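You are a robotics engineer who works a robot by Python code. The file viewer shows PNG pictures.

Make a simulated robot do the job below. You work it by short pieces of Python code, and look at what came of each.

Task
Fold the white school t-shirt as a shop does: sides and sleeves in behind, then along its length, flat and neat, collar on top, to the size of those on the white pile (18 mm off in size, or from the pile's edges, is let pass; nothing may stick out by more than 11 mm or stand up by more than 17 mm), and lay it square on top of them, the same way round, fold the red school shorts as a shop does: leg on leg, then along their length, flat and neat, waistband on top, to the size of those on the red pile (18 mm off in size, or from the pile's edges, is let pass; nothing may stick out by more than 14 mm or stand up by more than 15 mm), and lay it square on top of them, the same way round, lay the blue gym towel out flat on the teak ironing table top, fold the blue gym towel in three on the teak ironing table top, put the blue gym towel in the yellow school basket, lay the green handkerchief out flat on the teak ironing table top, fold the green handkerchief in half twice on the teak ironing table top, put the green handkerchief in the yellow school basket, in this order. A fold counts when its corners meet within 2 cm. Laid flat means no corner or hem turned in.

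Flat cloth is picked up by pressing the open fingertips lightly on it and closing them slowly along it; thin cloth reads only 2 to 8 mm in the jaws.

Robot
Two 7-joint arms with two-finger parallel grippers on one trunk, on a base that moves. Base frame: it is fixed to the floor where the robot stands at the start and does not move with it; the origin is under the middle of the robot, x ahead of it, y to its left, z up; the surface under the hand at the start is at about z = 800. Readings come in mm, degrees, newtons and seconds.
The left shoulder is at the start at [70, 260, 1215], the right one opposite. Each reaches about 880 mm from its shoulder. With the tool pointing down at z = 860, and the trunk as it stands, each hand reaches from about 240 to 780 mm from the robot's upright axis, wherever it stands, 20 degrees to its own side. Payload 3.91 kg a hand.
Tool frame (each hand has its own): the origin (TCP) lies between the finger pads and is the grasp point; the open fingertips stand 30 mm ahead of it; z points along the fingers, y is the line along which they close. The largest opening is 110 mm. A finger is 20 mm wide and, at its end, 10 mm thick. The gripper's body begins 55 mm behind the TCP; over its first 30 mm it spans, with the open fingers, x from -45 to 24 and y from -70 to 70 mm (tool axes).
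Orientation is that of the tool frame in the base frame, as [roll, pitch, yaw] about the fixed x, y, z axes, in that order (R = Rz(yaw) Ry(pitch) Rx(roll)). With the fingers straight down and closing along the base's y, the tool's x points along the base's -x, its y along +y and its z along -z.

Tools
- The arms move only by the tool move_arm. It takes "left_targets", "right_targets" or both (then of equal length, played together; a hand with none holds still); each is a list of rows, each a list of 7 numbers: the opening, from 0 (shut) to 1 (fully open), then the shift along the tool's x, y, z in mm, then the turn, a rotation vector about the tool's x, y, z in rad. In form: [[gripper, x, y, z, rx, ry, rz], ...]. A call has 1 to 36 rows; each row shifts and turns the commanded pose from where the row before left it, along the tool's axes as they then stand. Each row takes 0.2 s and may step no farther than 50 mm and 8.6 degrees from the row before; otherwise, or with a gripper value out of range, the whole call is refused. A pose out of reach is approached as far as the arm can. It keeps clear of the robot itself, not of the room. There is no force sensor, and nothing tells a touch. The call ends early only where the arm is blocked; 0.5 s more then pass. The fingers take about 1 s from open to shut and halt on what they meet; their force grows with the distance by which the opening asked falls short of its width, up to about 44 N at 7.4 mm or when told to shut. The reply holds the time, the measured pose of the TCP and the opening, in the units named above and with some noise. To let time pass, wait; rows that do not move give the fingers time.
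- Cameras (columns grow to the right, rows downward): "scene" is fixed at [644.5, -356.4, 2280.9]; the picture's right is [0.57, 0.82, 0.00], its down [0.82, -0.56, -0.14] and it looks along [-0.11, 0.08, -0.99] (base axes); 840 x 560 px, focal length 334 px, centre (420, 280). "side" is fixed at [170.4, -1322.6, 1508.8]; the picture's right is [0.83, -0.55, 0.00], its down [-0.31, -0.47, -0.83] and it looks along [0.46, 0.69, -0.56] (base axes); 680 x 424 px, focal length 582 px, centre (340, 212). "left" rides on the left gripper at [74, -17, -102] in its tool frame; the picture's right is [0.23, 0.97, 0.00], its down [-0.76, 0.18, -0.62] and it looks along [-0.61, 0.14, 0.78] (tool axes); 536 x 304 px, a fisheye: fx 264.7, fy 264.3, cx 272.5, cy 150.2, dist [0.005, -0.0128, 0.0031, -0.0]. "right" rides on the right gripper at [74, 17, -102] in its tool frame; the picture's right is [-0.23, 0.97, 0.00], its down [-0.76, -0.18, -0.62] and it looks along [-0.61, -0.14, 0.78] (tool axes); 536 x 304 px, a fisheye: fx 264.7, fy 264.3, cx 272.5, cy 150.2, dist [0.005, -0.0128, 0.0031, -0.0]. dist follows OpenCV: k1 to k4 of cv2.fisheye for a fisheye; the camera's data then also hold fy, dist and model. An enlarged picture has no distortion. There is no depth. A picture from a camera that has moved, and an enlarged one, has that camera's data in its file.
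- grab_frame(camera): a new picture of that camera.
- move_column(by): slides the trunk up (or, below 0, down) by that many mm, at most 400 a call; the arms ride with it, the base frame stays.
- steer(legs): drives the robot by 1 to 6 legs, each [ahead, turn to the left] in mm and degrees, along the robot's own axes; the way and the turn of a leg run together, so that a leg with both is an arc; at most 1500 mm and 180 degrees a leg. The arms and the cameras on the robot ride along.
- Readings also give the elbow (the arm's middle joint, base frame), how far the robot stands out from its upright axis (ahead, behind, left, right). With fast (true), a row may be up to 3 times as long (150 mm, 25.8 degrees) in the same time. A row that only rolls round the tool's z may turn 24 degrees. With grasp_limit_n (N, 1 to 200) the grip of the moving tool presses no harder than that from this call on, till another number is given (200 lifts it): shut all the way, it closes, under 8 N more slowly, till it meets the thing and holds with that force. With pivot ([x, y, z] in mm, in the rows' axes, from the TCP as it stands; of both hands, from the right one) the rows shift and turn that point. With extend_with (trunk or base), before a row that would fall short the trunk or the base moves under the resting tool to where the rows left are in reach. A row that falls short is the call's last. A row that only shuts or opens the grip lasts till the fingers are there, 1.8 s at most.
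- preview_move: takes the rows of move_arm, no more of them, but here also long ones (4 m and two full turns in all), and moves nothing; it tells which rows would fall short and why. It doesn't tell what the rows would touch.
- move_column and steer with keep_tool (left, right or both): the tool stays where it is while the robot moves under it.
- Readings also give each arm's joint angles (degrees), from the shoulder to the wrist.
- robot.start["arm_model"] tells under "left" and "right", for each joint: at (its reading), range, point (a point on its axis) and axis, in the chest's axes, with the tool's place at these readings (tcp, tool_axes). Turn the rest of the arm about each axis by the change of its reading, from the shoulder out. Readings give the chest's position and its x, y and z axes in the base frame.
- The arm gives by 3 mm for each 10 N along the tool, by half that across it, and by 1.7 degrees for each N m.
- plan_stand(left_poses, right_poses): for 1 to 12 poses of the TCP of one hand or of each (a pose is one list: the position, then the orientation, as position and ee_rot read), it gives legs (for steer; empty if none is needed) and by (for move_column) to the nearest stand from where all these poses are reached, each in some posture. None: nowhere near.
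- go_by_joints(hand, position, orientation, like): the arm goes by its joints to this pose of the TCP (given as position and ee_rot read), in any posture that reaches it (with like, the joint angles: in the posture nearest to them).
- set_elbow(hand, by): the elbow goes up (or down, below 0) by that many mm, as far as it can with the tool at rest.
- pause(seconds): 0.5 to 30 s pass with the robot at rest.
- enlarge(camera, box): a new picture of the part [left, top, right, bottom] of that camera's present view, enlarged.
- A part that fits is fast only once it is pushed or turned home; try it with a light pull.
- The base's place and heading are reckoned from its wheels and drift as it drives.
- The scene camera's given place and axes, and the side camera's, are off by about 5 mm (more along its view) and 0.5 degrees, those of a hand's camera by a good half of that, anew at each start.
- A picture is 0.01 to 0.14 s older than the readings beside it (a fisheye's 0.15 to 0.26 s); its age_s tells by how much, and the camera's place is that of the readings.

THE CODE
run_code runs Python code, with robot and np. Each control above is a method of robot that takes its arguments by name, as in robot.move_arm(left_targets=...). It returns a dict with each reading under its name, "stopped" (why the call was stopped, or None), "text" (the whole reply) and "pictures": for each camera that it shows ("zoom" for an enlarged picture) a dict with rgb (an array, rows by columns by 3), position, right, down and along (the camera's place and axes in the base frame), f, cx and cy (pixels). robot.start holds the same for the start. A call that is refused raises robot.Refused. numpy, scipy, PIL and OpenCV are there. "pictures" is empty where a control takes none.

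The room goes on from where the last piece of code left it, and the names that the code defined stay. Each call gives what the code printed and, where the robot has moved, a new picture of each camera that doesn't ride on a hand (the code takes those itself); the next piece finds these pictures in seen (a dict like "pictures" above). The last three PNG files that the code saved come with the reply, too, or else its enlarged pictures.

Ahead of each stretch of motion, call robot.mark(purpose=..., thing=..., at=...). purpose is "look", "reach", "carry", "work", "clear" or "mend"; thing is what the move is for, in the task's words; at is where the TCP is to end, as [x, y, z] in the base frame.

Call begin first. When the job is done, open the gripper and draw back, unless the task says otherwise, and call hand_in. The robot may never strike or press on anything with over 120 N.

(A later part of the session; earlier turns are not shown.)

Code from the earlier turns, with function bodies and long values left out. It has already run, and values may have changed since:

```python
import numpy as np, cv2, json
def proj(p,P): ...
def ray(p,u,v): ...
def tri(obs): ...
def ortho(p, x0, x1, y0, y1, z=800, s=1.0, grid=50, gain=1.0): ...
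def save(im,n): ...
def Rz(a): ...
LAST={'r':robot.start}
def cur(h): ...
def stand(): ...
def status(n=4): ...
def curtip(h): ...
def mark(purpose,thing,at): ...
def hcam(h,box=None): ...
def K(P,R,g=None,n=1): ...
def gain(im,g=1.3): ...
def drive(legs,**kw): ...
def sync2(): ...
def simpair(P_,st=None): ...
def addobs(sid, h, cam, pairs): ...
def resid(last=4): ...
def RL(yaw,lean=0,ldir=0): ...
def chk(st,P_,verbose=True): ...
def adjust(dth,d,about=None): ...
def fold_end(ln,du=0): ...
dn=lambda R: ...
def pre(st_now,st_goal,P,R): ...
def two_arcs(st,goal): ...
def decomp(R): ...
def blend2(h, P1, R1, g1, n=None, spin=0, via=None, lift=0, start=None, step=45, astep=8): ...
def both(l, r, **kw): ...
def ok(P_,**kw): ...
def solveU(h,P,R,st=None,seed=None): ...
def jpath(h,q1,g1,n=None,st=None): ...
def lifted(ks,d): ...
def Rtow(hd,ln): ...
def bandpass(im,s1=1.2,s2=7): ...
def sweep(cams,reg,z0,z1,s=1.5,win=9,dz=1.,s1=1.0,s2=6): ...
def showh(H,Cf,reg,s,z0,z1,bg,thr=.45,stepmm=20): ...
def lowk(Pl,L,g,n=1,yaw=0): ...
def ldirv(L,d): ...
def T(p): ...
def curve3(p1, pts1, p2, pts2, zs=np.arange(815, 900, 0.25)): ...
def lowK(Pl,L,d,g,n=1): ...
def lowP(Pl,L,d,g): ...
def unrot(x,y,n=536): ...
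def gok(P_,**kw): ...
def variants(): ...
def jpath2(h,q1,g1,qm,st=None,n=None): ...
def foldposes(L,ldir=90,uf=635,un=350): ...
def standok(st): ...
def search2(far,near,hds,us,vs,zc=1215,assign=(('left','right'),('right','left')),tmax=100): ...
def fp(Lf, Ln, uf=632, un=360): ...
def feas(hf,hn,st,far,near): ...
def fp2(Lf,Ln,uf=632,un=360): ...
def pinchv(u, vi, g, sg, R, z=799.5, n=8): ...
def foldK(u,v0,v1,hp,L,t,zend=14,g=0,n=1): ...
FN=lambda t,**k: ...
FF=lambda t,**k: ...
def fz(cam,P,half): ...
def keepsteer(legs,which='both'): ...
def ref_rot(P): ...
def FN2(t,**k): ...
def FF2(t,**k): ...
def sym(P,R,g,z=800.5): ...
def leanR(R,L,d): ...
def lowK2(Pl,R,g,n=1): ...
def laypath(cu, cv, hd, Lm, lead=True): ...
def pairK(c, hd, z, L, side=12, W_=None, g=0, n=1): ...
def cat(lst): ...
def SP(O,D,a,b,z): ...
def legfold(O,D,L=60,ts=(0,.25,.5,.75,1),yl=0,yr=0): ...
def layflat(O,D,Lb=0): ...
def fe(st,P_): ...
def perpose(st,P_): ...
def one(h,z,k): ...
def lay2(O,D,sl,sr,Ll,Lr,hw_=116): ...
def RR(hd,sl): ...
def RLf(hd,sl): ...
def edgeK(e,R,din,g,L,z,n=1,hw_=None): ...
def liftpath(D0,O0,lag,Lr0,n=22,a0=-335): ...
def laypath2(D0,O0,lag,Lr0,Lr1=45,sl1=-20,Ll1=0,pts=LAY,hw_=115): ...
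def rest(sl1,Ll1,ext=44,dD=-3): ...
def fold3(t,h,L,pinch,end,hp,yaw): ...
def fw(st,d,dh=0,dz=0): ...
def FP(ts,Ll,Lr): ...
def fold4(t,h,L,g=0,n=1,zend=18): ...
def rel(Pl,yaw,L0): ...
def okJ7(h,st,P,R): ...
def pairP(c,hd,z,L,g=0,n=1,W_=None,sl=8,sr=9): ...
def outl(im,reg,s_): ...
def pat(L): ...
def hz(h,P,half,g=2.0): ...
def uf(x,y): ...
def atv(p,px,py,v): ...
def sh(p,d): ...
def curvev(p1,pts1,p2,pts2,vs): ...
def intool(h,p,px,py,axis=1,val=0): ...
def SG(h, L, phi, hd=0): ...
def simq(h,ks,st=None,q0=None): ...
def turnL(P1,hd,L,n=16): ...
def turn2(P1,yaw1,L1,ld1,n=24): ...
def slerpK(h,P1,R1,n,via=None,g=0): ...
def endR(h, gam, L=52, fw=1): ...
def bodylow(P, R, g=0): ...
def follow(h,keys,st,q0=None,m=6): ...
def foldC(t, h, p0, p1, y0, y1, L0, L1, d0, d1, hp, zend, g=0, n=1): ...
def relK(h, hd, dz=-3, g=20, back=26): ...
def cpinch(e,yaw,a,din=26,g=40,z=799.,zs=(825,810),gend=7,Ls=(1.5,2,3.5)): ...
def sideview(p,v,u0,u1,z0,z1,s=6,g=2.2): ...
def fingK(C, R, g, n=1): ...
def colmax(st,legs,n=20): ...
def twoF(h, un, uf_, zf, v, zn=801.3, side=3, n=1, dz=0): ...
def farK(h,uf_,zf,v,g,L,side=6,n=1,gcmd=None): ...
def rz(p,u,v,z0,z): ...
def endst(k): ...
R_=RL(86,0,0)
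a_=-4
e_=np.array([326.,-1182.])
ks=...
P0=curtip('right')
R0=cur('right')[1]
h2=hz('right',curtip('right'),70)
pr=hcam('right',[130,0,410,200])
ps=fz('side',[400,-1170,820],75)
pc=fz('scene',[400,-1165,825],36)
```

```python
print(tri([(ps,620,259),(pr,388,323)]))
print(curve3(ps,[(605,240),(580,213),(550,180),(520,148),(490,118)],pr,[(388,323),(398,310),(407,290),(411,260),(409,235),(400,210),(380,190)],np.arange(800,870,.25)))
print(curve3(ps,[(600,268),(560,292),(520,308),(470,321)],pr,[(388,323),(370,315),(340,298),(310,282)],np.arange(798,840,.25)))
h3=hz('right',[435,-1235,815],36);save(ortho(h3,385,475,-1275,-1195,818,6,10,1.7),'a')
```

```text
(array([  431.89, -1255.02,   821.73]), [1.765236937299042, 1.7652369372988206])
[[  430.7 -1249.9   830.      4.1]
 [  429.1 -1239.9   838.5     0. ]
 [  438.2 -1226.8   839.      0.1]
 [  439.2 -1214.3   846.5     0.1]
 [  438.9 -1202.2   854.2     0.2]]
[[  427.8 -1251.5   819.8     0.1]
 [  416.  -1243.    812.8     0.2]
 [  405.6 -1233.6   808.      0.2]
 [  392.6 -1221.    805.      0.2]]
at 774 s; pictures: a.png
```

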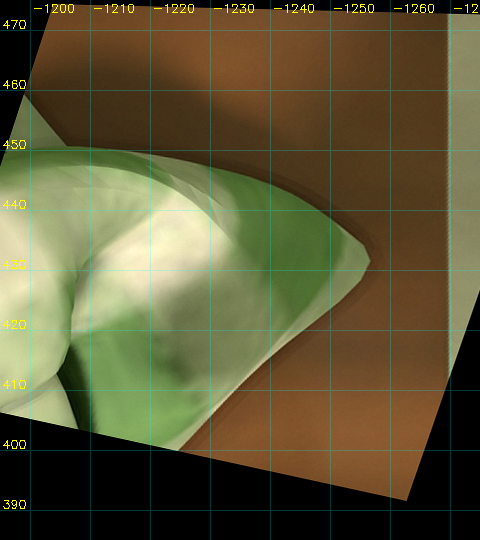

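```python
R_=RL(84,0,0);c=np.array([431.,-1241,0])
mark('mend','green handkerchief',c+[0,0,840])
ks=blend2('right',c+[0,0,865],R_,42,via=(425,-1235,900))+[K(c+[0,0,835],R_,42),K(c+[0,0,810],R_,42),K(c+[0,0,810],R_,0,6),K(c+[0,0,810],R_,0,2)]
gok({'right':ks});o=status()
mark('carry','green handkerchief',[440,-1180,1150])
gok({'right':[K(c+[0,3,840],R_,0),K(c+[-3,20,900],R_,0),K(c+[-6,45,980],RL(82,4,-35),0)]});o=status()
save(gain(fz('side',[420,-1190,890],95)['rgb'],1.5),'b');save(gain(hcam('right',[130,0,410,200])['rgb'],1.5),'a')
```

```text
left tcp [ 571.4 -704.2 1052.3] err [ 0.4  0.  -0.7] rerr 0.2 gap 50.0 q [ 108   47 -104  127  -42   14   88] elb [ 713. -332. 1284.]
right tcp [  432.8 -1240.4   841.6] err [1.8 0.6 1.6] rerr 0.2 gap 1.9 q [  94   28 -131   58  -57   23 -173] elb [  236. -1134.  1207.]
t 782.5 stand [ 139.  -556.2  -35.4 1200. ]
left tcp [ 571.6 -704.5 1052.1] err [ 0.6 -0.3 -0.9] rerr 0.2 gap 50.0 q [ 108   47 -104  127  -42   14   88] elb [ 714. -331. 1283.]
right tcp [  424.7 -1194.   1011.5] err [1.4 0.8 1.6] rerr 0.5 gap 1.9 q [ 116   35 -126   84  -69   20 -161] elb [  176. -1141.  1324.]
t 784.3 stand [ 138.3 -556.   -35.4 1202.1]
at 785 s; pictures: scene, side, b.png, a.png
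```

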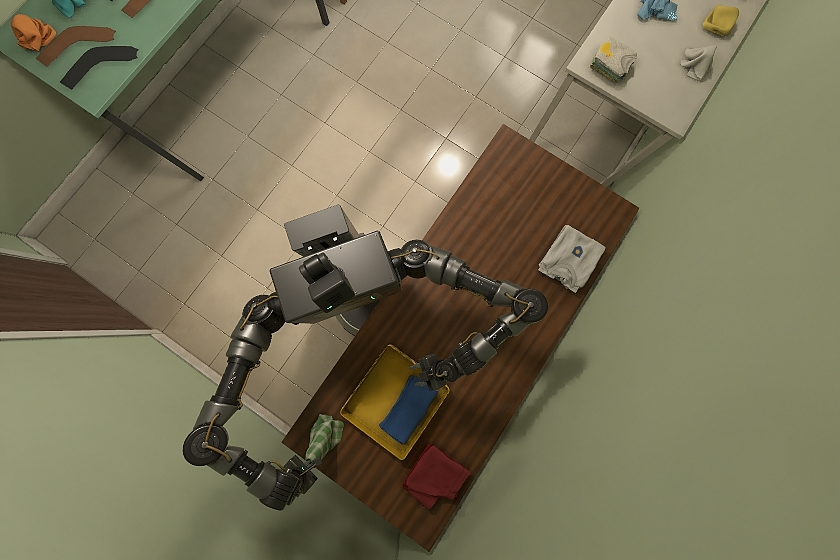

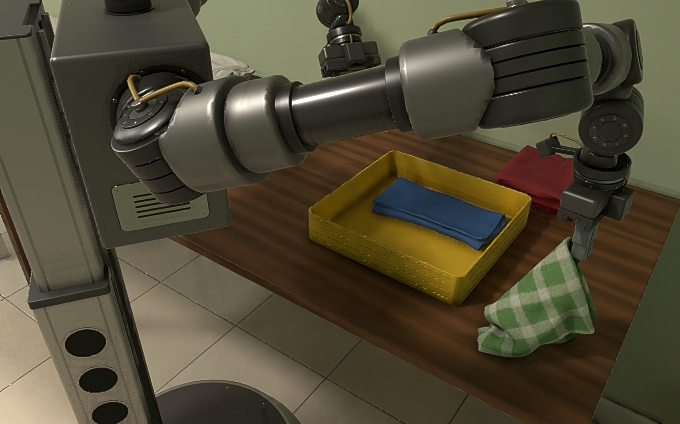

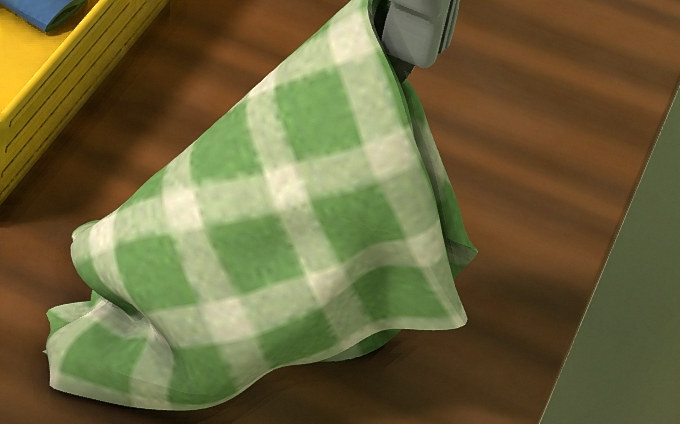

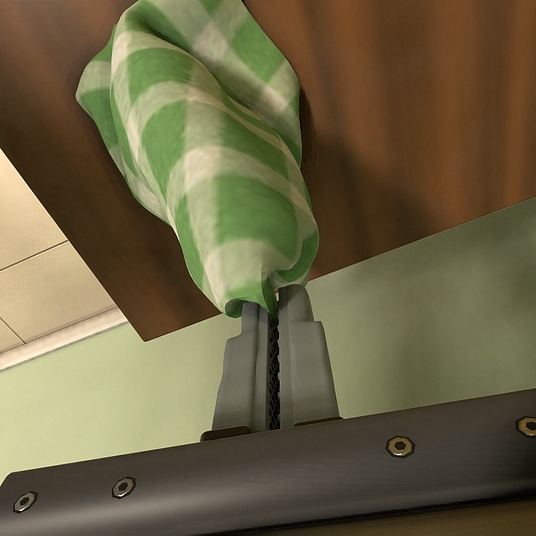

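```python
def B(x,y,z,st=None):
    st=st or stand();return np.array([st[0],st[1],0.])+Rz(st[2])@np.array([x,y,0.])+[0,0,z]
def BR(R,st=None): return Rz((st or stand())[2])@R
mark('carry','green handkerchief',[620,-430,1250])
gok({'right':[K((415,-1165,1060),RL(76,12,-35),0),K((410,-1140,1120),RL(66,22,-30),0)]})
r=robot.move_column(by=90);LAST['r']=r;sync2()
P_=both(dict(P1=B(490,235,1040),R1=BR(RL(90,78,-90)),g1=60),dict(P1=B(500,-70,1215),R1=BR(RL(-90,25,40)),g1=0,spin=-1))
print(min(simpair(P_)),simq('right',P_['right'])[-1],simq('left',P_['left'])[-1]);gok(P_,astep=8.4)
st=stand();legs=[[0.,round(22-st[2],1)]];print(colmax(st,legs));drive(legs);r=robot.pause(seconds=1.0);LAST['r']=r;status()
pl=hcam('left',[110,0,440,230]);save(gain(pl['rgb'][::-1,::-1],1.5),'a')
c=curtip('right');ps=fz('side',c-[0,0,170],130);save(gain(ps['rgb'],1.5),'b')
pr=hcam('right',[130,0,410,200]);save(gain(pr['rgb'],1.5),'c')
```

```text
334 (True, [123, 24, -95, 118, -68, 10, 100]) (True, [77, 64, -106, 97, -6, 52, 58])
161
left tcp [ 497.2 -131.3 1045.5] err [-0.3 -0.3 -0.4] rerr 0.2 gap 59.3 q [  75   64 -105   97   -6   52   57] elb [ 161.   82. 1237.]
right tcp [ 624.  -448.4 1242.3] err [-0.5  0.2 -0.3] rerr 0.1 gap 1.7 q [123  24 -95 119 -69   9 100] elb [ 631. -777. 1487.]
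t 800.4 stand [ 138.8 -555.6   21.6 1293.7]
at 801 s; pictures: scene, side, a.png, b.png, c.png
```

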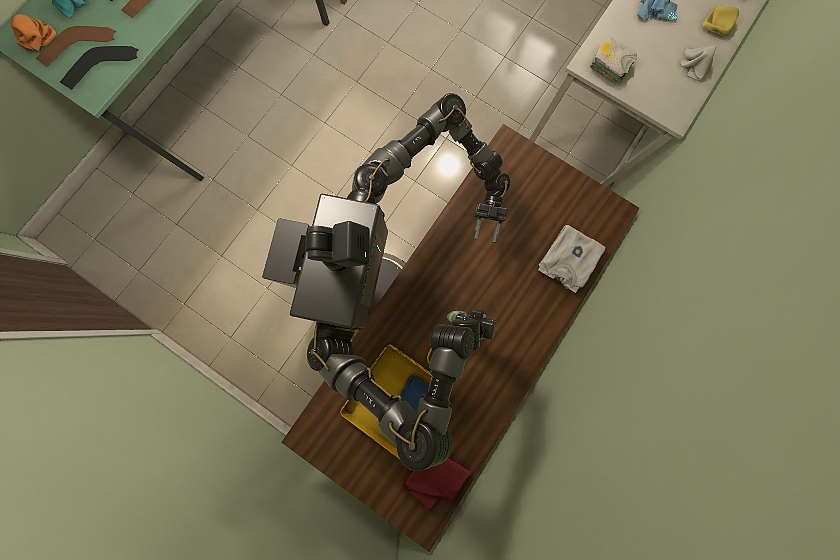

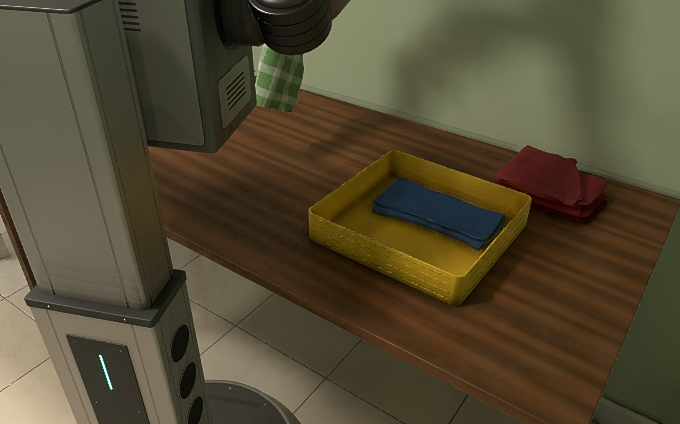

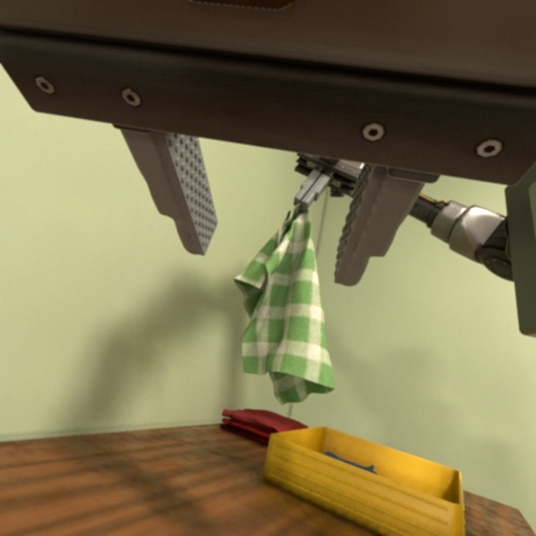

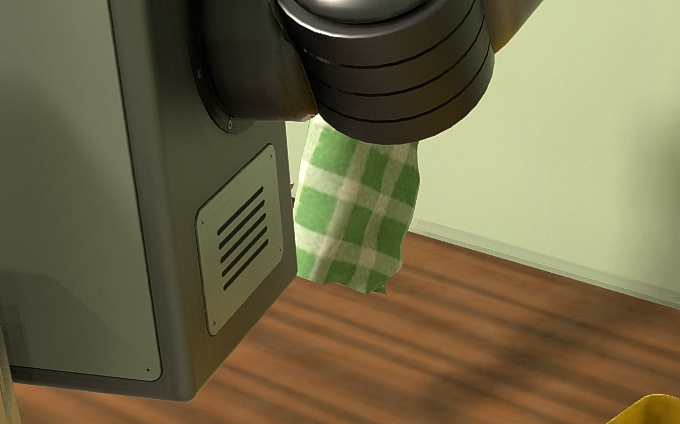

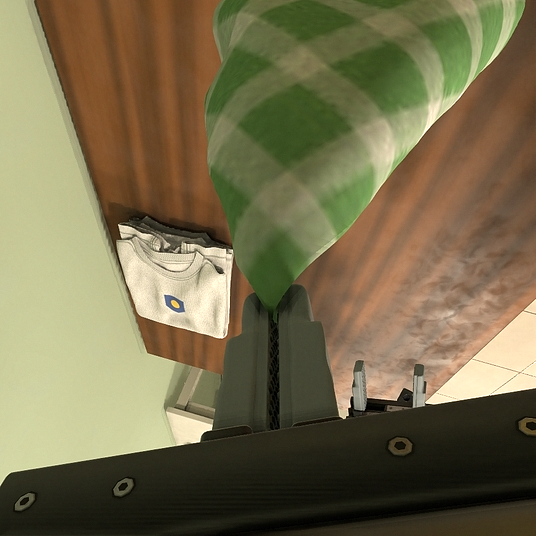

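```python
c=curtip('right');PL=[hz('left',c+[10,10,-90],30),hz('left',c+[0,0,-215],32)]
save(np.vstack([cv2.resize(gain(p['rgb'][::-1,::-1],1.7),None,fx=1.3,fy=1.3) for p in PL]),'a')
pc=fz('scene',c-[0,0,150],30);save(gain(pc['rgb'],1.6),'c')
```

```text
at 803 s; pictures: a.png, c.png
```

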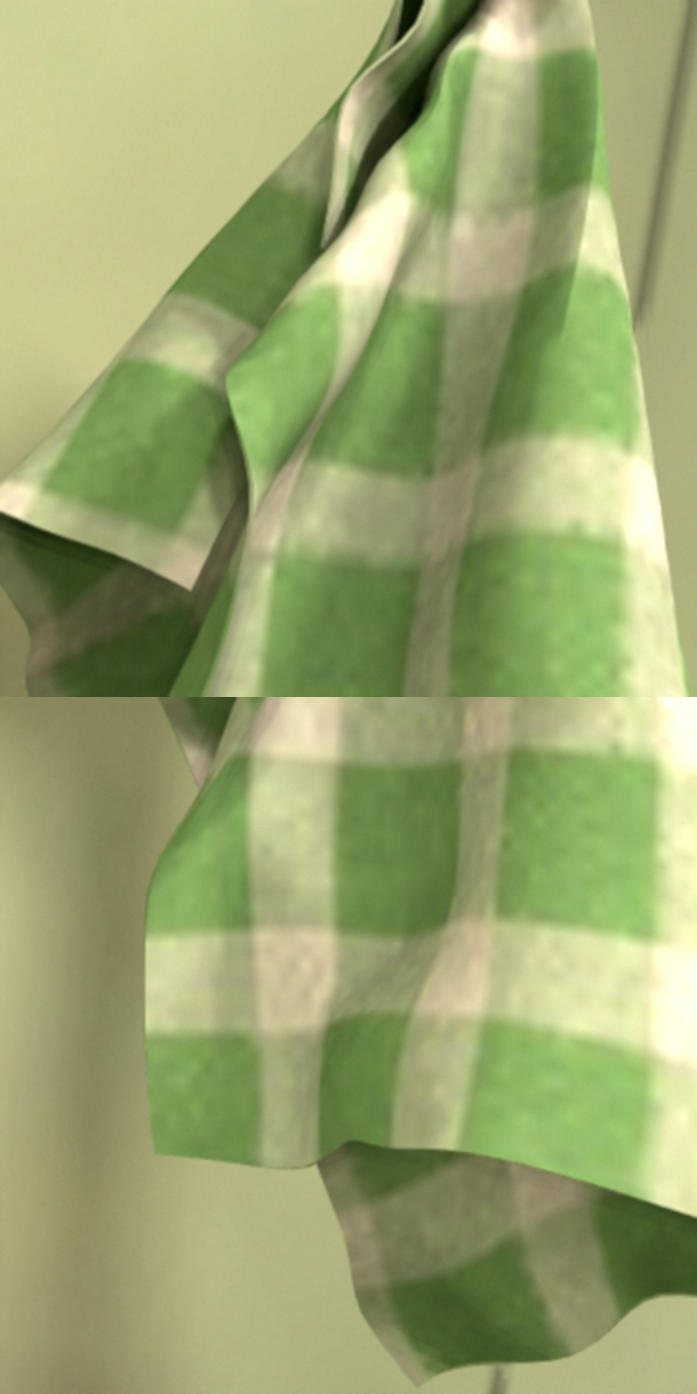

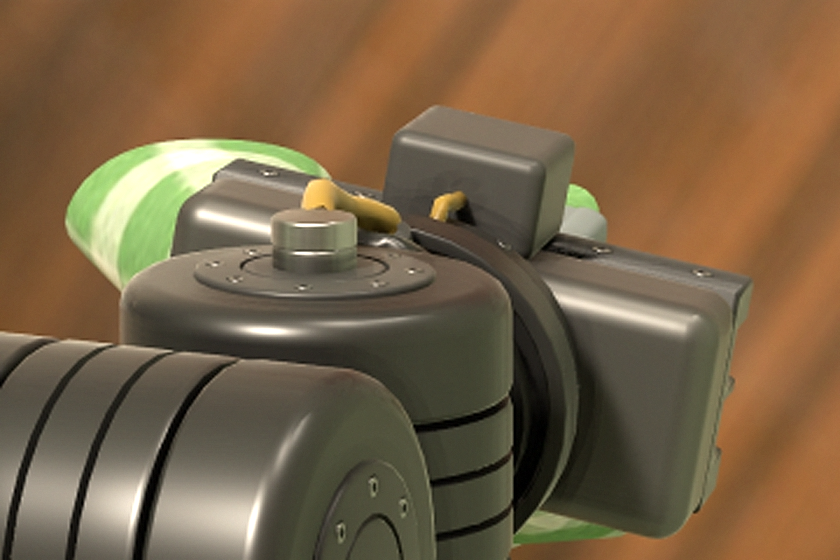

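```python
def toB(P,st=None):
    st=st or stand();return Rz(-st[2])@(np.array(P,float)-[st[0],st[1],0])
def aty(p,px,py,y):
    d=ray(p,px,py);o=toB(p['position']);db=Rz(-stand()[2])@d;return o+db*(y-o[1])/db[1]
q1=uf(155/1.3,(1153-697)/1.3);q2=uf(420/1.3,(1385-697)/1.3)
print('Q2',toB(tri([(PL[1],*q2),(ps,385,292)])[0]).round(),tri([(PL[1],*q2),(ps,385,292)])[1])
for y in(-20,-50,-80): print(aty(PL[1],*q1,y).round())
mark('reach','green handkerchief corner',B(490,110,985))
P_=both(dict(P1=B(485,95,985),R1=BR(RL(90,100,-90)),g1=56),dict(P1=B(500,-70,1280),R1=BR(RL(-10,25,40)),g1=0))
print(min(simpair(P_)),simq('right',P_['right'])[-1],simq('left',P_['left'])[-1]);gok(P_);r=robot.pause(seconds=1.5);LAST['r']=r;status()
pl=hcam('left',[150,0,400,200]);save(gain(pl['rgb'][::-1,::-1],1.6),'a')
c=curtip('right');ps=fz('side',c-[0,0,240],90);save(gain(ps['rgb'],1.5),'b')
pc=fz('scene',c-[0,0,200],30);save(gain(pc['rgb'],1.6),'c')
```

```text
Q2 [ 475. -115.  944.] [0.9666924705373765, 0.9666924705369709]
[521. -20. 975.]
[525. -50. 973.]
[528. -80. 972.]
315 (True, [133, 23, -97, 113, -67, 20, 18]) (True, [50, 44, -95, 87, 18, 53, 61])
left tcp [ 542.4 -260.9  978.2] err [-1.4  0.2 -1.6] rerr 0.3 gap 56.1 q [ 49  44 -92  86  15  53  59] elb [ 228.   14. 1101.]
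right tcp [ 622.7 -446.9 1306.7] err [-0.7  0.6 -0.5] rerr 0.1 gap 1.7 q [132  23 -96 113 -68  19  18] elb [ 597. -786. 1532.]
t 807.2 stand [ 138.8 -555.6   21.6 1293.4]
at 808 s; pictures: scene, side, a.png, b.png, c.png
```

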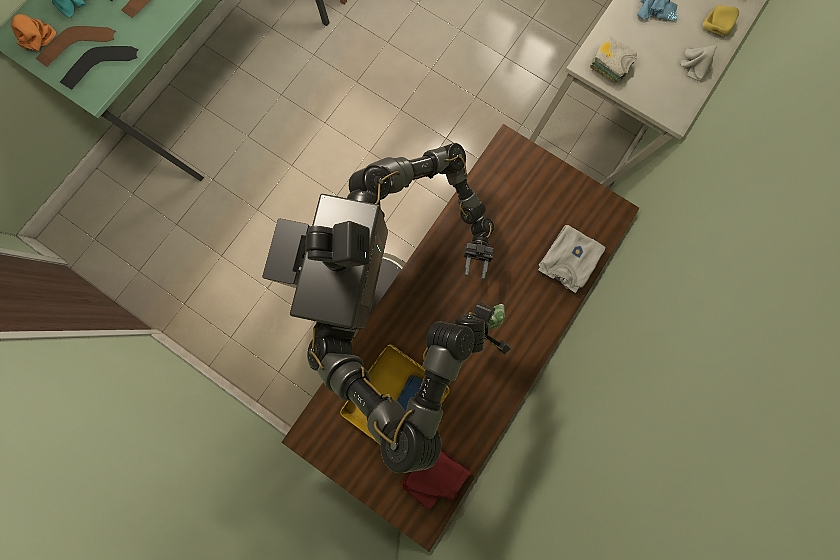

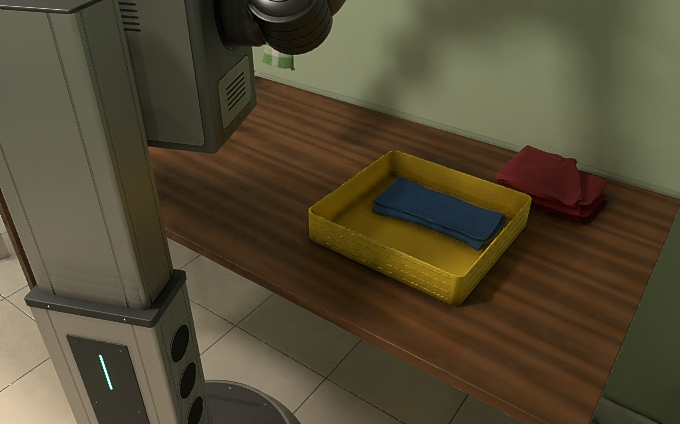

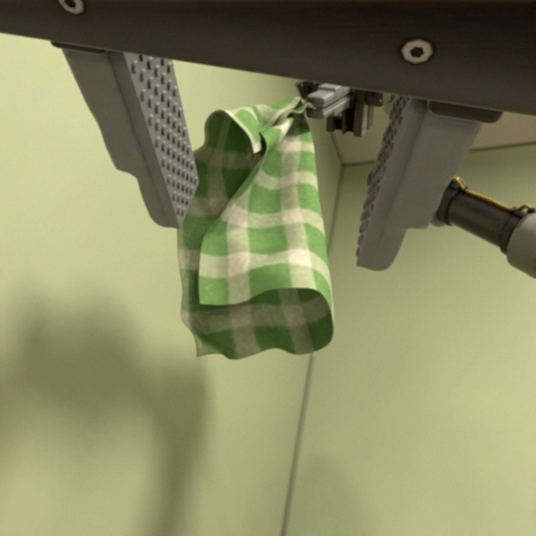

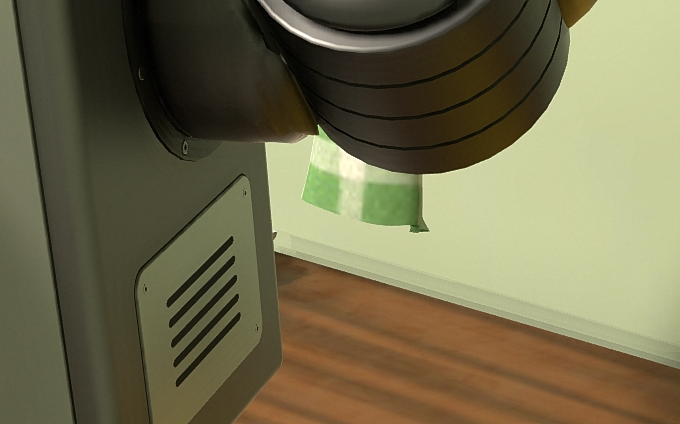

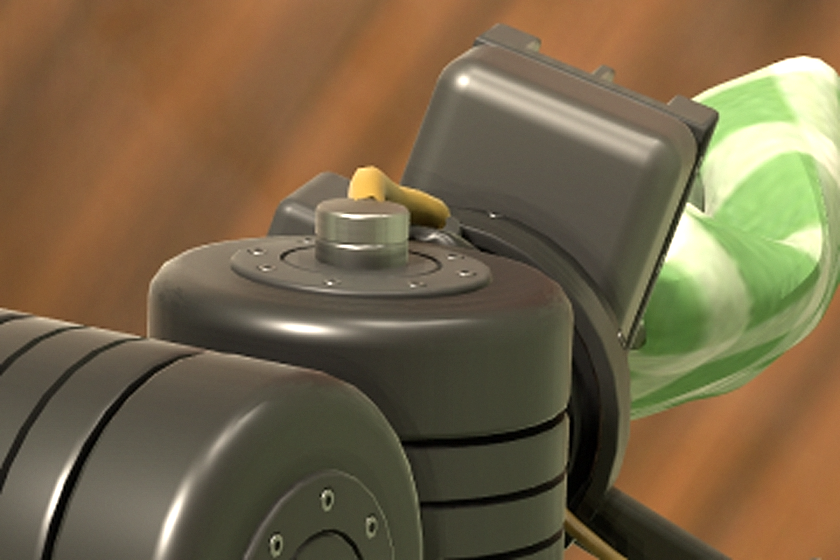

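```python
ims=[];PP=[]
for i in range(3):
    p=hz('left',B(510,-60,1060),48);PP.append(p);ims.append(gain(p['rgb'][::-1,::-1],1.7))
    if i<2: r=robot.pause(seconds=0.6);LAST['r']=r
save(np.hstack(ims),'a')
ps=fz('side',B(490,-60,1040),36);save(gain(ps['rgb'],1.5),'b')
pr=hcam('right',[130,0,410,200]);save(gain(pr['rgb'],1.5),'c')
```

```text
at 809 s; pictures: scene, side, a.png, b.png, c.png
```

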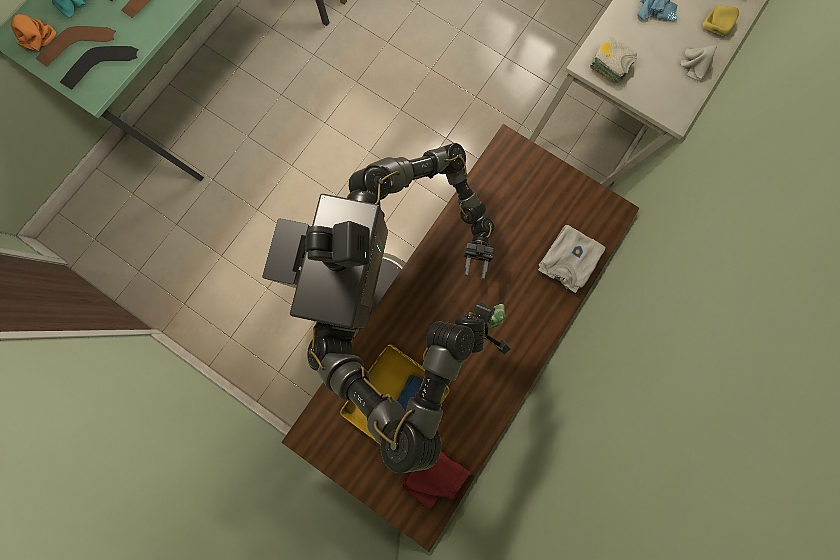

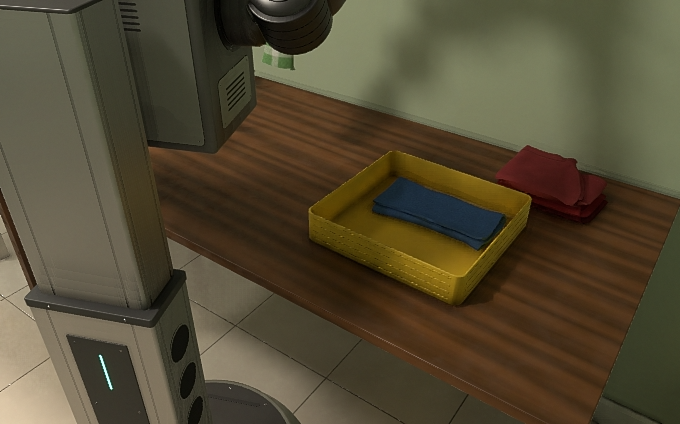

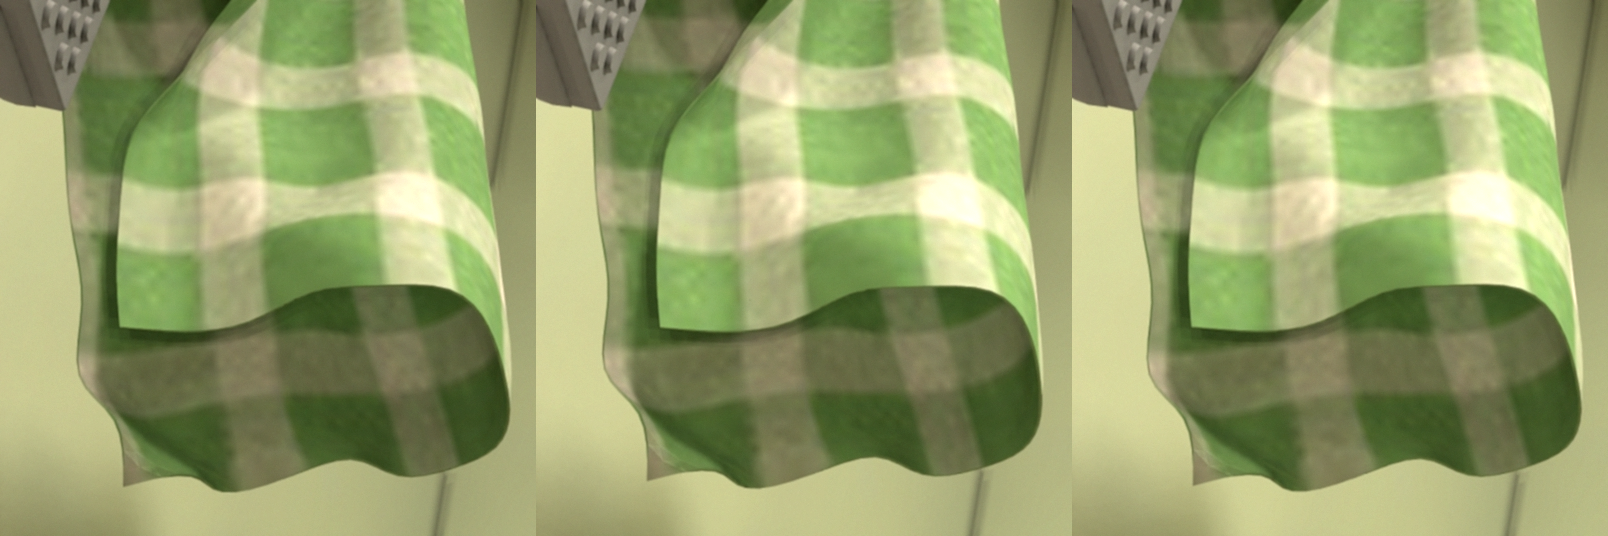

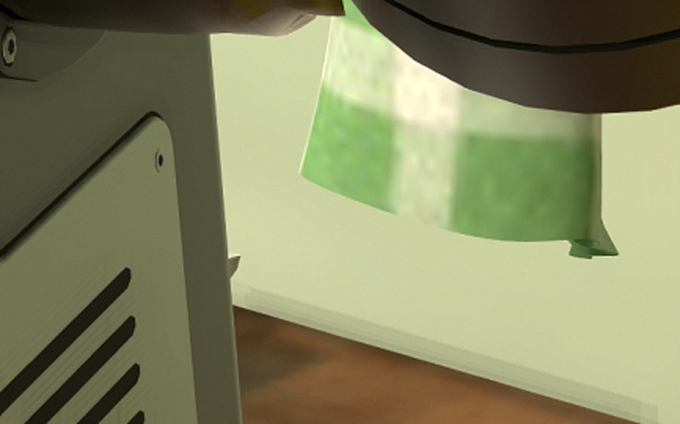

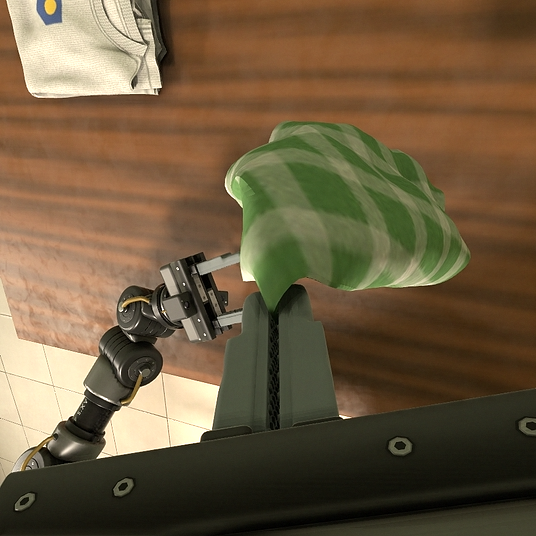

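```python
p=PP[-1]
for n_,a,b in[('Q2',(122,485),(618,253)),('Q1?',(120,326),(301,174))]:
    X,e=tri([(p,*uf(*a)),(ps,*b)]);print(n_,toB(X).round(1),np.round(e,1))
hemL=[uf(*a) for a in[(120,326),(200,331),(265,316),(320,292),(385,285),(450,291),(490,325),(509,400),(495,452),(445,474),(410,475),(350,459),(290,478),(230,490),(190,476),(122,485)]]
for pt in[(301,174),(340,194),(392,215),(452,230),(520,240),(575,240)]:
    best=[]
    for v in np.arange(-560,-340,.5):
        X=atv(ps,*pt,v);uv=proj(p,X);Q=np.array(hemL,float)
        d=min(np.linalg.norm(uv-(A+np.clip((uv-A)@(B_-A)/((B_-A)@(B_-A)),0,1)*(B_-A))) for A,B_ in zip(Q,Q[1:]));best.append((d,v,X,uv))
    ds=np.array([b[0] for b in best]);print(pt,[(toB(best[i][2]).round().tolist(),(536-best[i][3]).round().tolist(),round(ds[i],1)) for i in range(1,len(ds)-1) if ds[i]<=ds[i-1] and ds[i]<ds[i+1] and ds[i]<25])
for y in(0,-20,-40,-60): print(aty(p,*uf(120,326),y).round())
```

```text
Q2 [ 536.1 -111.9 1020.1] [0.2 0.2]
Q1? [ 532.8  -35.2 1027.2] [7.2 7.2]
(301, 174) [([468.0, -58.0, 1059.0], [448.0, 287.0], np.float64(4.2))]
(340, 194) [([456.0, -72.0, 1059.0], [491.0, 328.0], np.float64(0.2)), ([503.0, -53.0, 1041.0], [278.0, 310.0], np.float64(0.7))]
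(392, 215) [([452.0, -86.0, 1057.0], [503.0, 371.0], np.float64(1.0)), ([535.0, -54.0, 1025.0], [119.0, 346.0], np.float64(20.3))]
(452, 230) [([448.0, -101.0, 1056.0], [506.0, 409.0], np.float64(0.3))]
(520, 240) [([449.0, -118.0, 1055.0], [497.0, 443.0], np.float64(0.3)), ([485.0, -105.0, 1041.0], [350.0, 439.0], np.float64(19.5))]
(575, 240) [([454.0, -129.0, 1054.0], [470.0, 462.0], np.float64(0.6)), ([483.0, -119.0, 1043.0], [354.0, 460.0], np.float64(0.4)), ([486.0, -118.0, 1042.0], [345.0, 460.0], np.float64(0.3)), ([521.0, -106.0, 1028.0], [191.0, 458.0], np.float64(18.1))]
[ 522.    0. 1000.]
[ 527.  -20. 1011.]
[ 532.  -40. 1022.]
[ 537.  -60. 1032.]
at 809 s; pictures: none, as the robot has not moved
```

```python
R0=cur('right')[1];P0=curtip('right');n=11
kr=[K(P0+[0,0,70*(i/n)],Rz(85*i/n)@R0,0) for i in range(1,n+1)]
kl=blend2('left',B(490,35,1040),BR(RL(90,128,-90)),50,n=n)
P_={'left':kl,'right':kr};print(min(simpair(P_)),simq('right',kr)[-1],simq('left',kl)[-1],bodylow(B(490,35,1040),kl[-1][1],50))
gok(P_,astep=8.4);r=robot.pause(seconds=1.5);LAST['r']=r;status()
pl=hcam('left',[170,0,380,190]);save(gain(pl['rgb'][::-1,::-1],1.6),'a')
ps=fz('side',B(490,-60,1100),50);save(gain(ps['rgb'],1.5),'b')
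pc=fz('scene',B(495,-50,1130),30);save(gain(pc['rgb'],1.6),'c')
```

```text
311 (True, [140, 10, -122, 75, -62, 75, -90]) (True, [34, 26, -73, 76, 28, 66, 69]) (np.float64(872.1), np.float64(1032.1))
left tcp [ 572.5 -320.7 1019.6] err [-0.1 -0.3 -1.9] rerr 0.1 gap 50.7 q [ 34  26 -72  76  26  66  68] elb [ 242.  -85. 1006.]
right tcp [ 639.8 -443.  1377.1] err [-0.2  0.3 -0.1] rerr 0.3 gap 1.7 q [ 140   11 -122   76  -60   74  -88] elb [ 552. -718. 1573.]
t 813.3 stand [ 138.8 -555.6   21.6 1293.6]
at 813 s; pictures: scene, side, a.png, b.png, c.png
```

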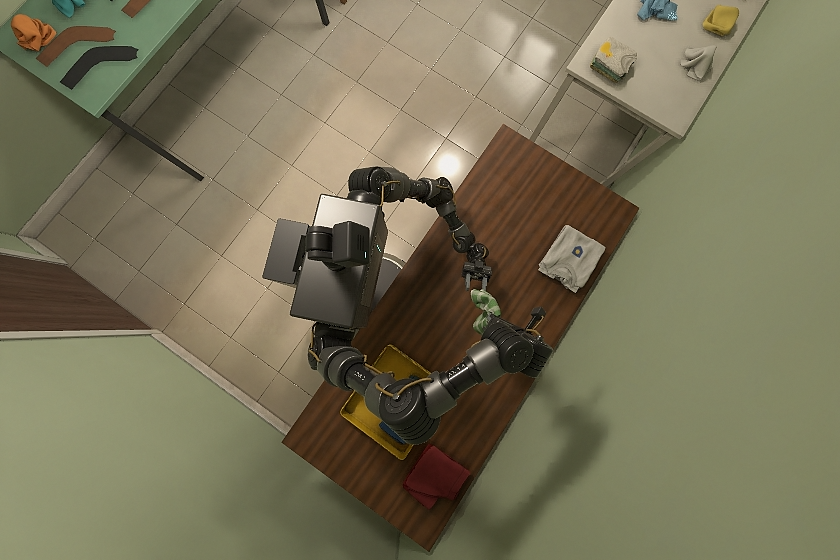

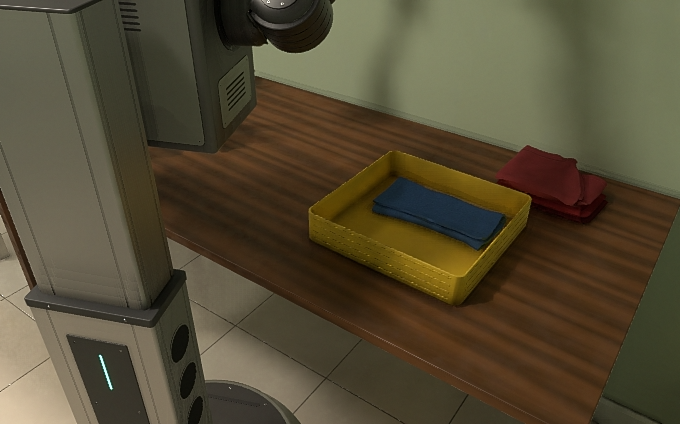

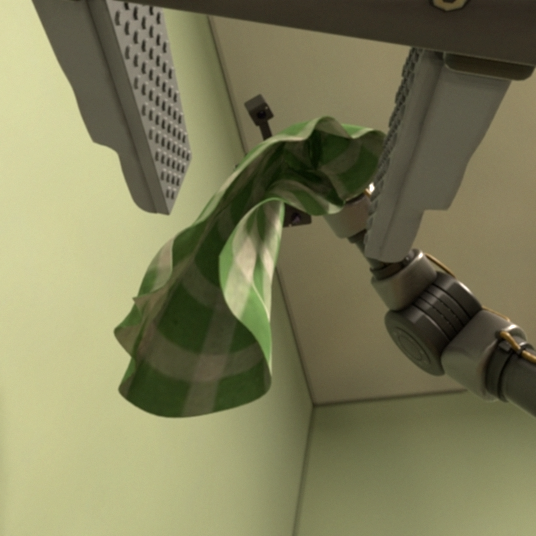

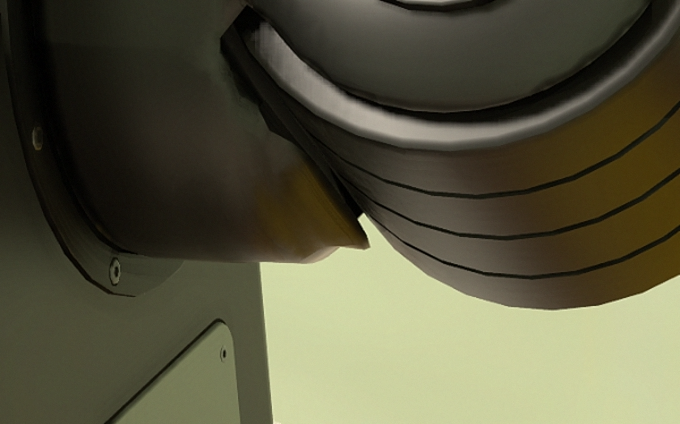

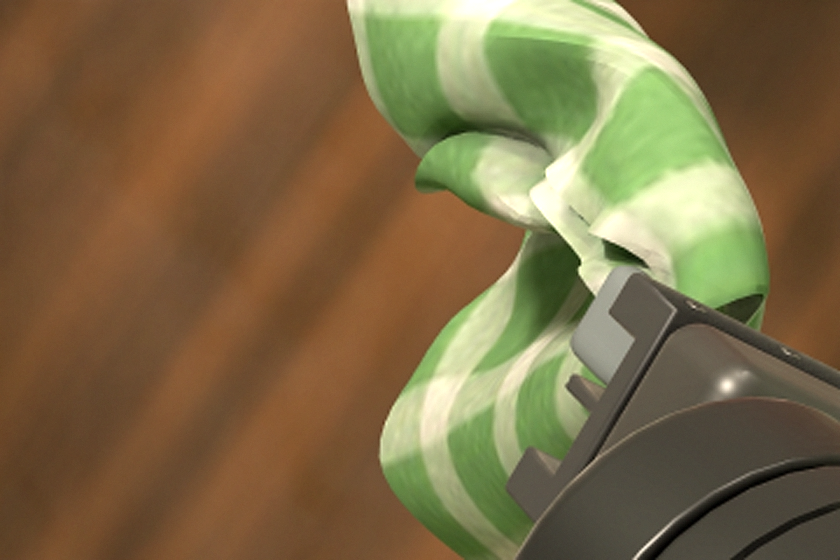

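```python
for y in(-10,-30,-50): print([aty(pl,*uf(*a),y).round().tolist() for a in[(222,260),(240,215),(275,200),(240,320)]])
p5=hz('left',B(492,-35,1105),30);im=gain(p5['rgb'][::-1,::-1],1.9).copy();x,y=proj(p5,B(485,-33,1098));cv2.circle(im,(int(536-x),int(536-y)),4,(255,0,0),1);save(cv2.resize(im,None,fx=1.5,fy=1.5),'a')
pr=hcam('right',[130,0,410,200]);save(gain(pr['rgb'],1.5),'c')
```

```text
[[510.0, -10.0, 1080.0], [513.0, -10.0, 1122.0], [502.0, -10.0, 1146.0], [495.0, -10.0, 1047.0]]
[[518.0, -30.0, 1116.0], [522.0, -30.0, 1166.0], [508.0, -30.0, 1195.0], [500.0, -30.0, 1077.0]]
[[525.0, -50.0, 1152.0], [530.0, -50.0, 1210.0], [514.0, -50.0, 1244.0], [505.0, -50.0, 1106.0]]
at 813 s; pictures: a.png, c.png
```

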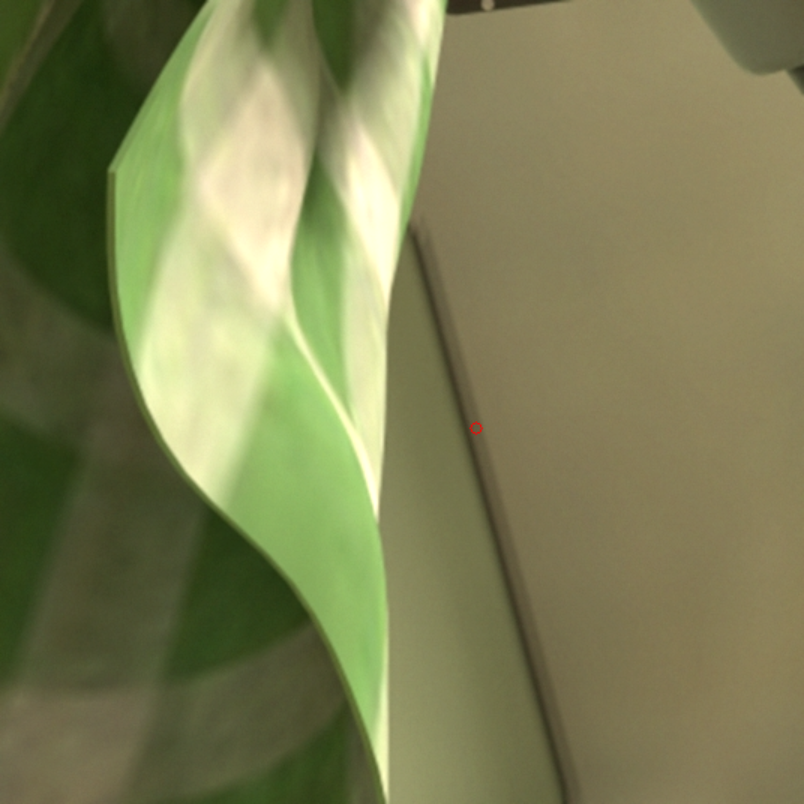

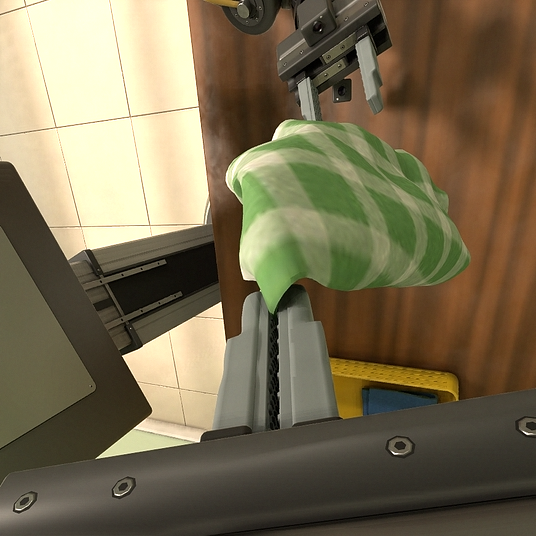

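```python
def rig(p,ang,c,d):
    q=dict(p);M=Rz(ang);q['position']=M@(p['position']-c)+c+np.array(d,float)
    for k in('right','down','along'): q[k]=M@p[k]
    return q
pO=rig(PP[-1],85,P0,[0,0,70])
Q1,e=tri([(pO,*uf(120,326)),(p5,*uf(112/1.5,170/1.5))]);print(toB(Q1).round(1),e)
def curveD(p1,pts1,p2,pts2,ds):
    out=[];Q=np.array(pts2,float)
    for a in pts1:
        r_=ray(p1,*a);best=None
        for d_ in ds:
            X=p1['position']+r_*d_;uv=proj(p2,X)
            d=min(np.linalg.norm(uv-(A+np.clip((uv-A)@(B_-A)/((B_-A)@(B_-A)),0,1)*(B_-A))) for A,B_ in zip(Q,Q[1:]))
            if best is None or d<best[0]: best=(d,X)
        out.append(np.append(toB(best[1]),best[0]))
    return np.round(out,1)
ds=np.arange(250,380,.5)
print(curveD(pO,[uf(*a) for a in[(160,329),(200,331),(265,316)]],p5,[uf(a/1.5,b/1.5) for a,b in[(112,170),(112,280),(135,385),(180,470),(230,525),(300,600),(350,700)]],ds))
print(curveD(pO,[uf(*a) for a in[(118,280),(119,230),(123,180)]],p5,[uf(a/1.5,b/1.5) for a,b in[(112,170),(160,80),(212,0),(300,-110)]],ds))
```

```text
[ 518.5  -27.9 1115.4] [0.29912881080367526, 0.2991288108035436]
[[ 518.2  -37.2 1117.5    0.2]
 [ 515.5  -46.9 1118.4    1.1]
 [ 506.3  -61.5 1121.6    0. ]]
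[[ 517.3  -23.2 1126.6    1.5]
 [ 514.7  -19.2 1138.6    0. ]
 [ 511.9  -15.7 1151.3    4.5]]
at 813 s; pictures: none, as the robot has not moved
```

```python
Rg=BR(RL(84,141,-96));Pg=B(515,-42,1138.5)
mark('reach','green handkerchief corner',Pg-Rg[:,2]*30)
ks=blend2('left',Pg-Rg[:,2]*55,Rg,34)+[K(Pg-Rg[:,2]*25,Rg,32),K(Pg,Rg,32)]
print(simq('left',ks)[-1]);gok({'left':ks});status()
pl=hcam('left',[190,30,360,190]);im=gain(pl['rgb'],1.8).copy();x,y=proj(pl,Q1);cv2.circle(im,(int(x),int(y)),4,(255,0,0),1);save(im[::-1,::-1],'a')
```

```text
(True, [38, 11, -64, 73, 25, 66, 75])
left tcp [ 627.3 -384.6 1113.7] err [-0.6  1.9 -1.5] rerr 0.1 gap 31.7 q [ 38  11 -66  72  28  66  77] elb [ 317. -157. 1006.]
right tcp [ 639.9 -443.3 1377. ] err [-0.1  0.  -0.2] rerr 0.3 gap 1.7 q [ 140   11 -122   76  -60   74  -88] elb [ 550. -718. 1574.]
t 815.3 stand [ 138.9 -555.6   21.6 1296.3]
at 815 s; pictures: scene, side, a.png
```

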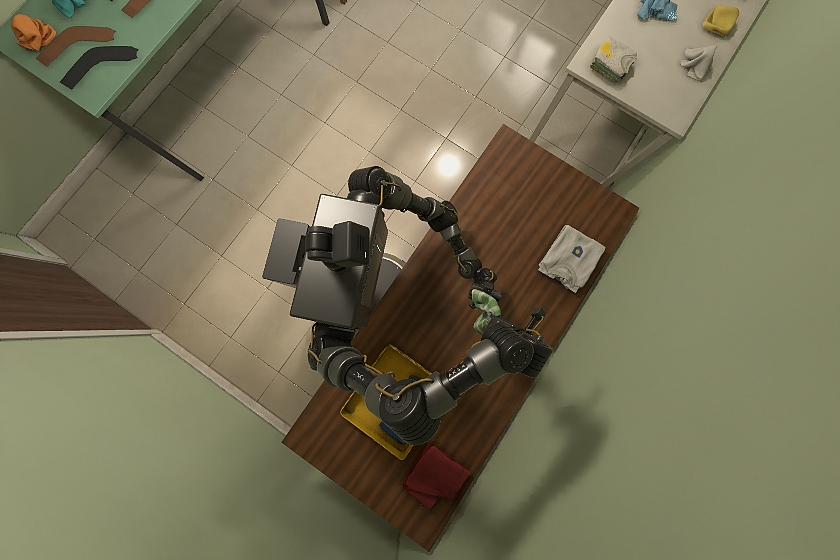

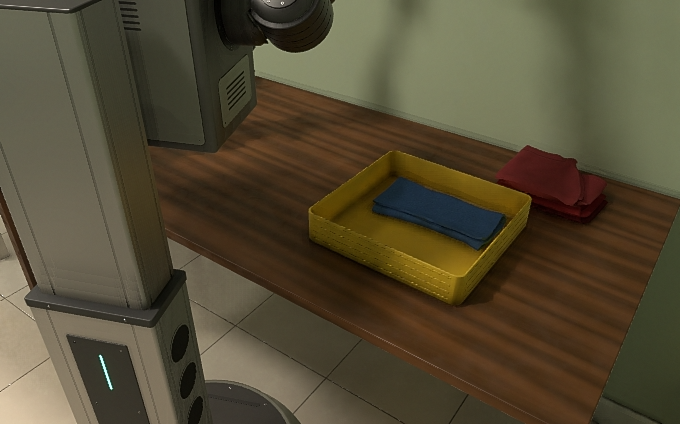

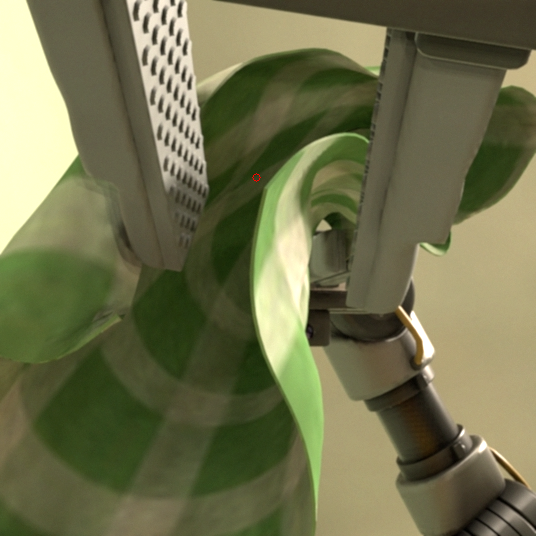

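```python
Pl0=curtip('left');R_=cur('left')[1]
gok({'left':[K(Pl0,R_,0,4),K(Pl0,R_,0,2)]});o=status()
mark('work','green handkerchief',B(500,70,1280))
n=18
kl=slerpK('left',B(500,70,1255),BR(RL(90,10,-70)),n,via=B(505,75,1140))
kr=blend2('right',B(500,-95,1125),BR(RL(20,40,90)),0,n=n,via=B(500,-135,1290))
P_={'left':kl,'right':kr}
print([round(np.linalg.norm((a[0]+a[1][:,2]*30)-(b[0]+b[1][:,2]*30))) for a,b in zip(kl,kr)],min(simpair(P_)),simq('left',kl)[-1],simq('right',kr)[-1])
gok(P_,astep=8.4);o=status()
pl=hcam('left',[130,0,410,200]);save(gain(pl['rgb'],1.6),'a');save(gain(fz('scene',B(500,-10,1150),45)['rgb'],1.6),'c')
```

```text
left tcp [ 627.5 -384.7 1114.1] err [-0.5  1.9 -1.1] rerr 0.1 gap 1.7 q [ 38  11 -66  72  28  66  77] elb [ 317. -157. 1006.]
right tcp [ 639.8 -443.  1377.1] err [-0.2  0.3 -0.1] rerr 0.3 gap 1.7 q [ 140   11 -122   76  -60   74  -88] elb [ 550. -718. 1574.]
t 817.6 stand [ 138.9 -555.5   21.6 1296.3]
[212, 209, 206, 202, 199, 195, 190, 185, 181, 177, 174, 173, 174, 178, 185, 193, 202, 210] 154 (True, [132, 16, -105, 98, -69, 37, 88]) (True, [104, 41, -100, 113, -45, 20, -29])
left tcp [ 574.9 -302.2 1283.4] err [ 0.6 -0.1 -1.1] rerr 0.3 gap 1.7 q [ 132   16 -105   98  -69   37   88] elb [ 347. -115. 1539.]
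right tcp [ 646.2 -476.6 1147.9] err [ 0.4  0.7 -0.1] rerr 0.3 gap 1.7 q [ 104   41 -100  113  -45   20  -28] elb [ 662. -875. 1365.]
t 822.6 stand [ 139.2 -555.5   21.6 1295.1]
at 823 s; pictures: scene, side, a.png, c.png
```

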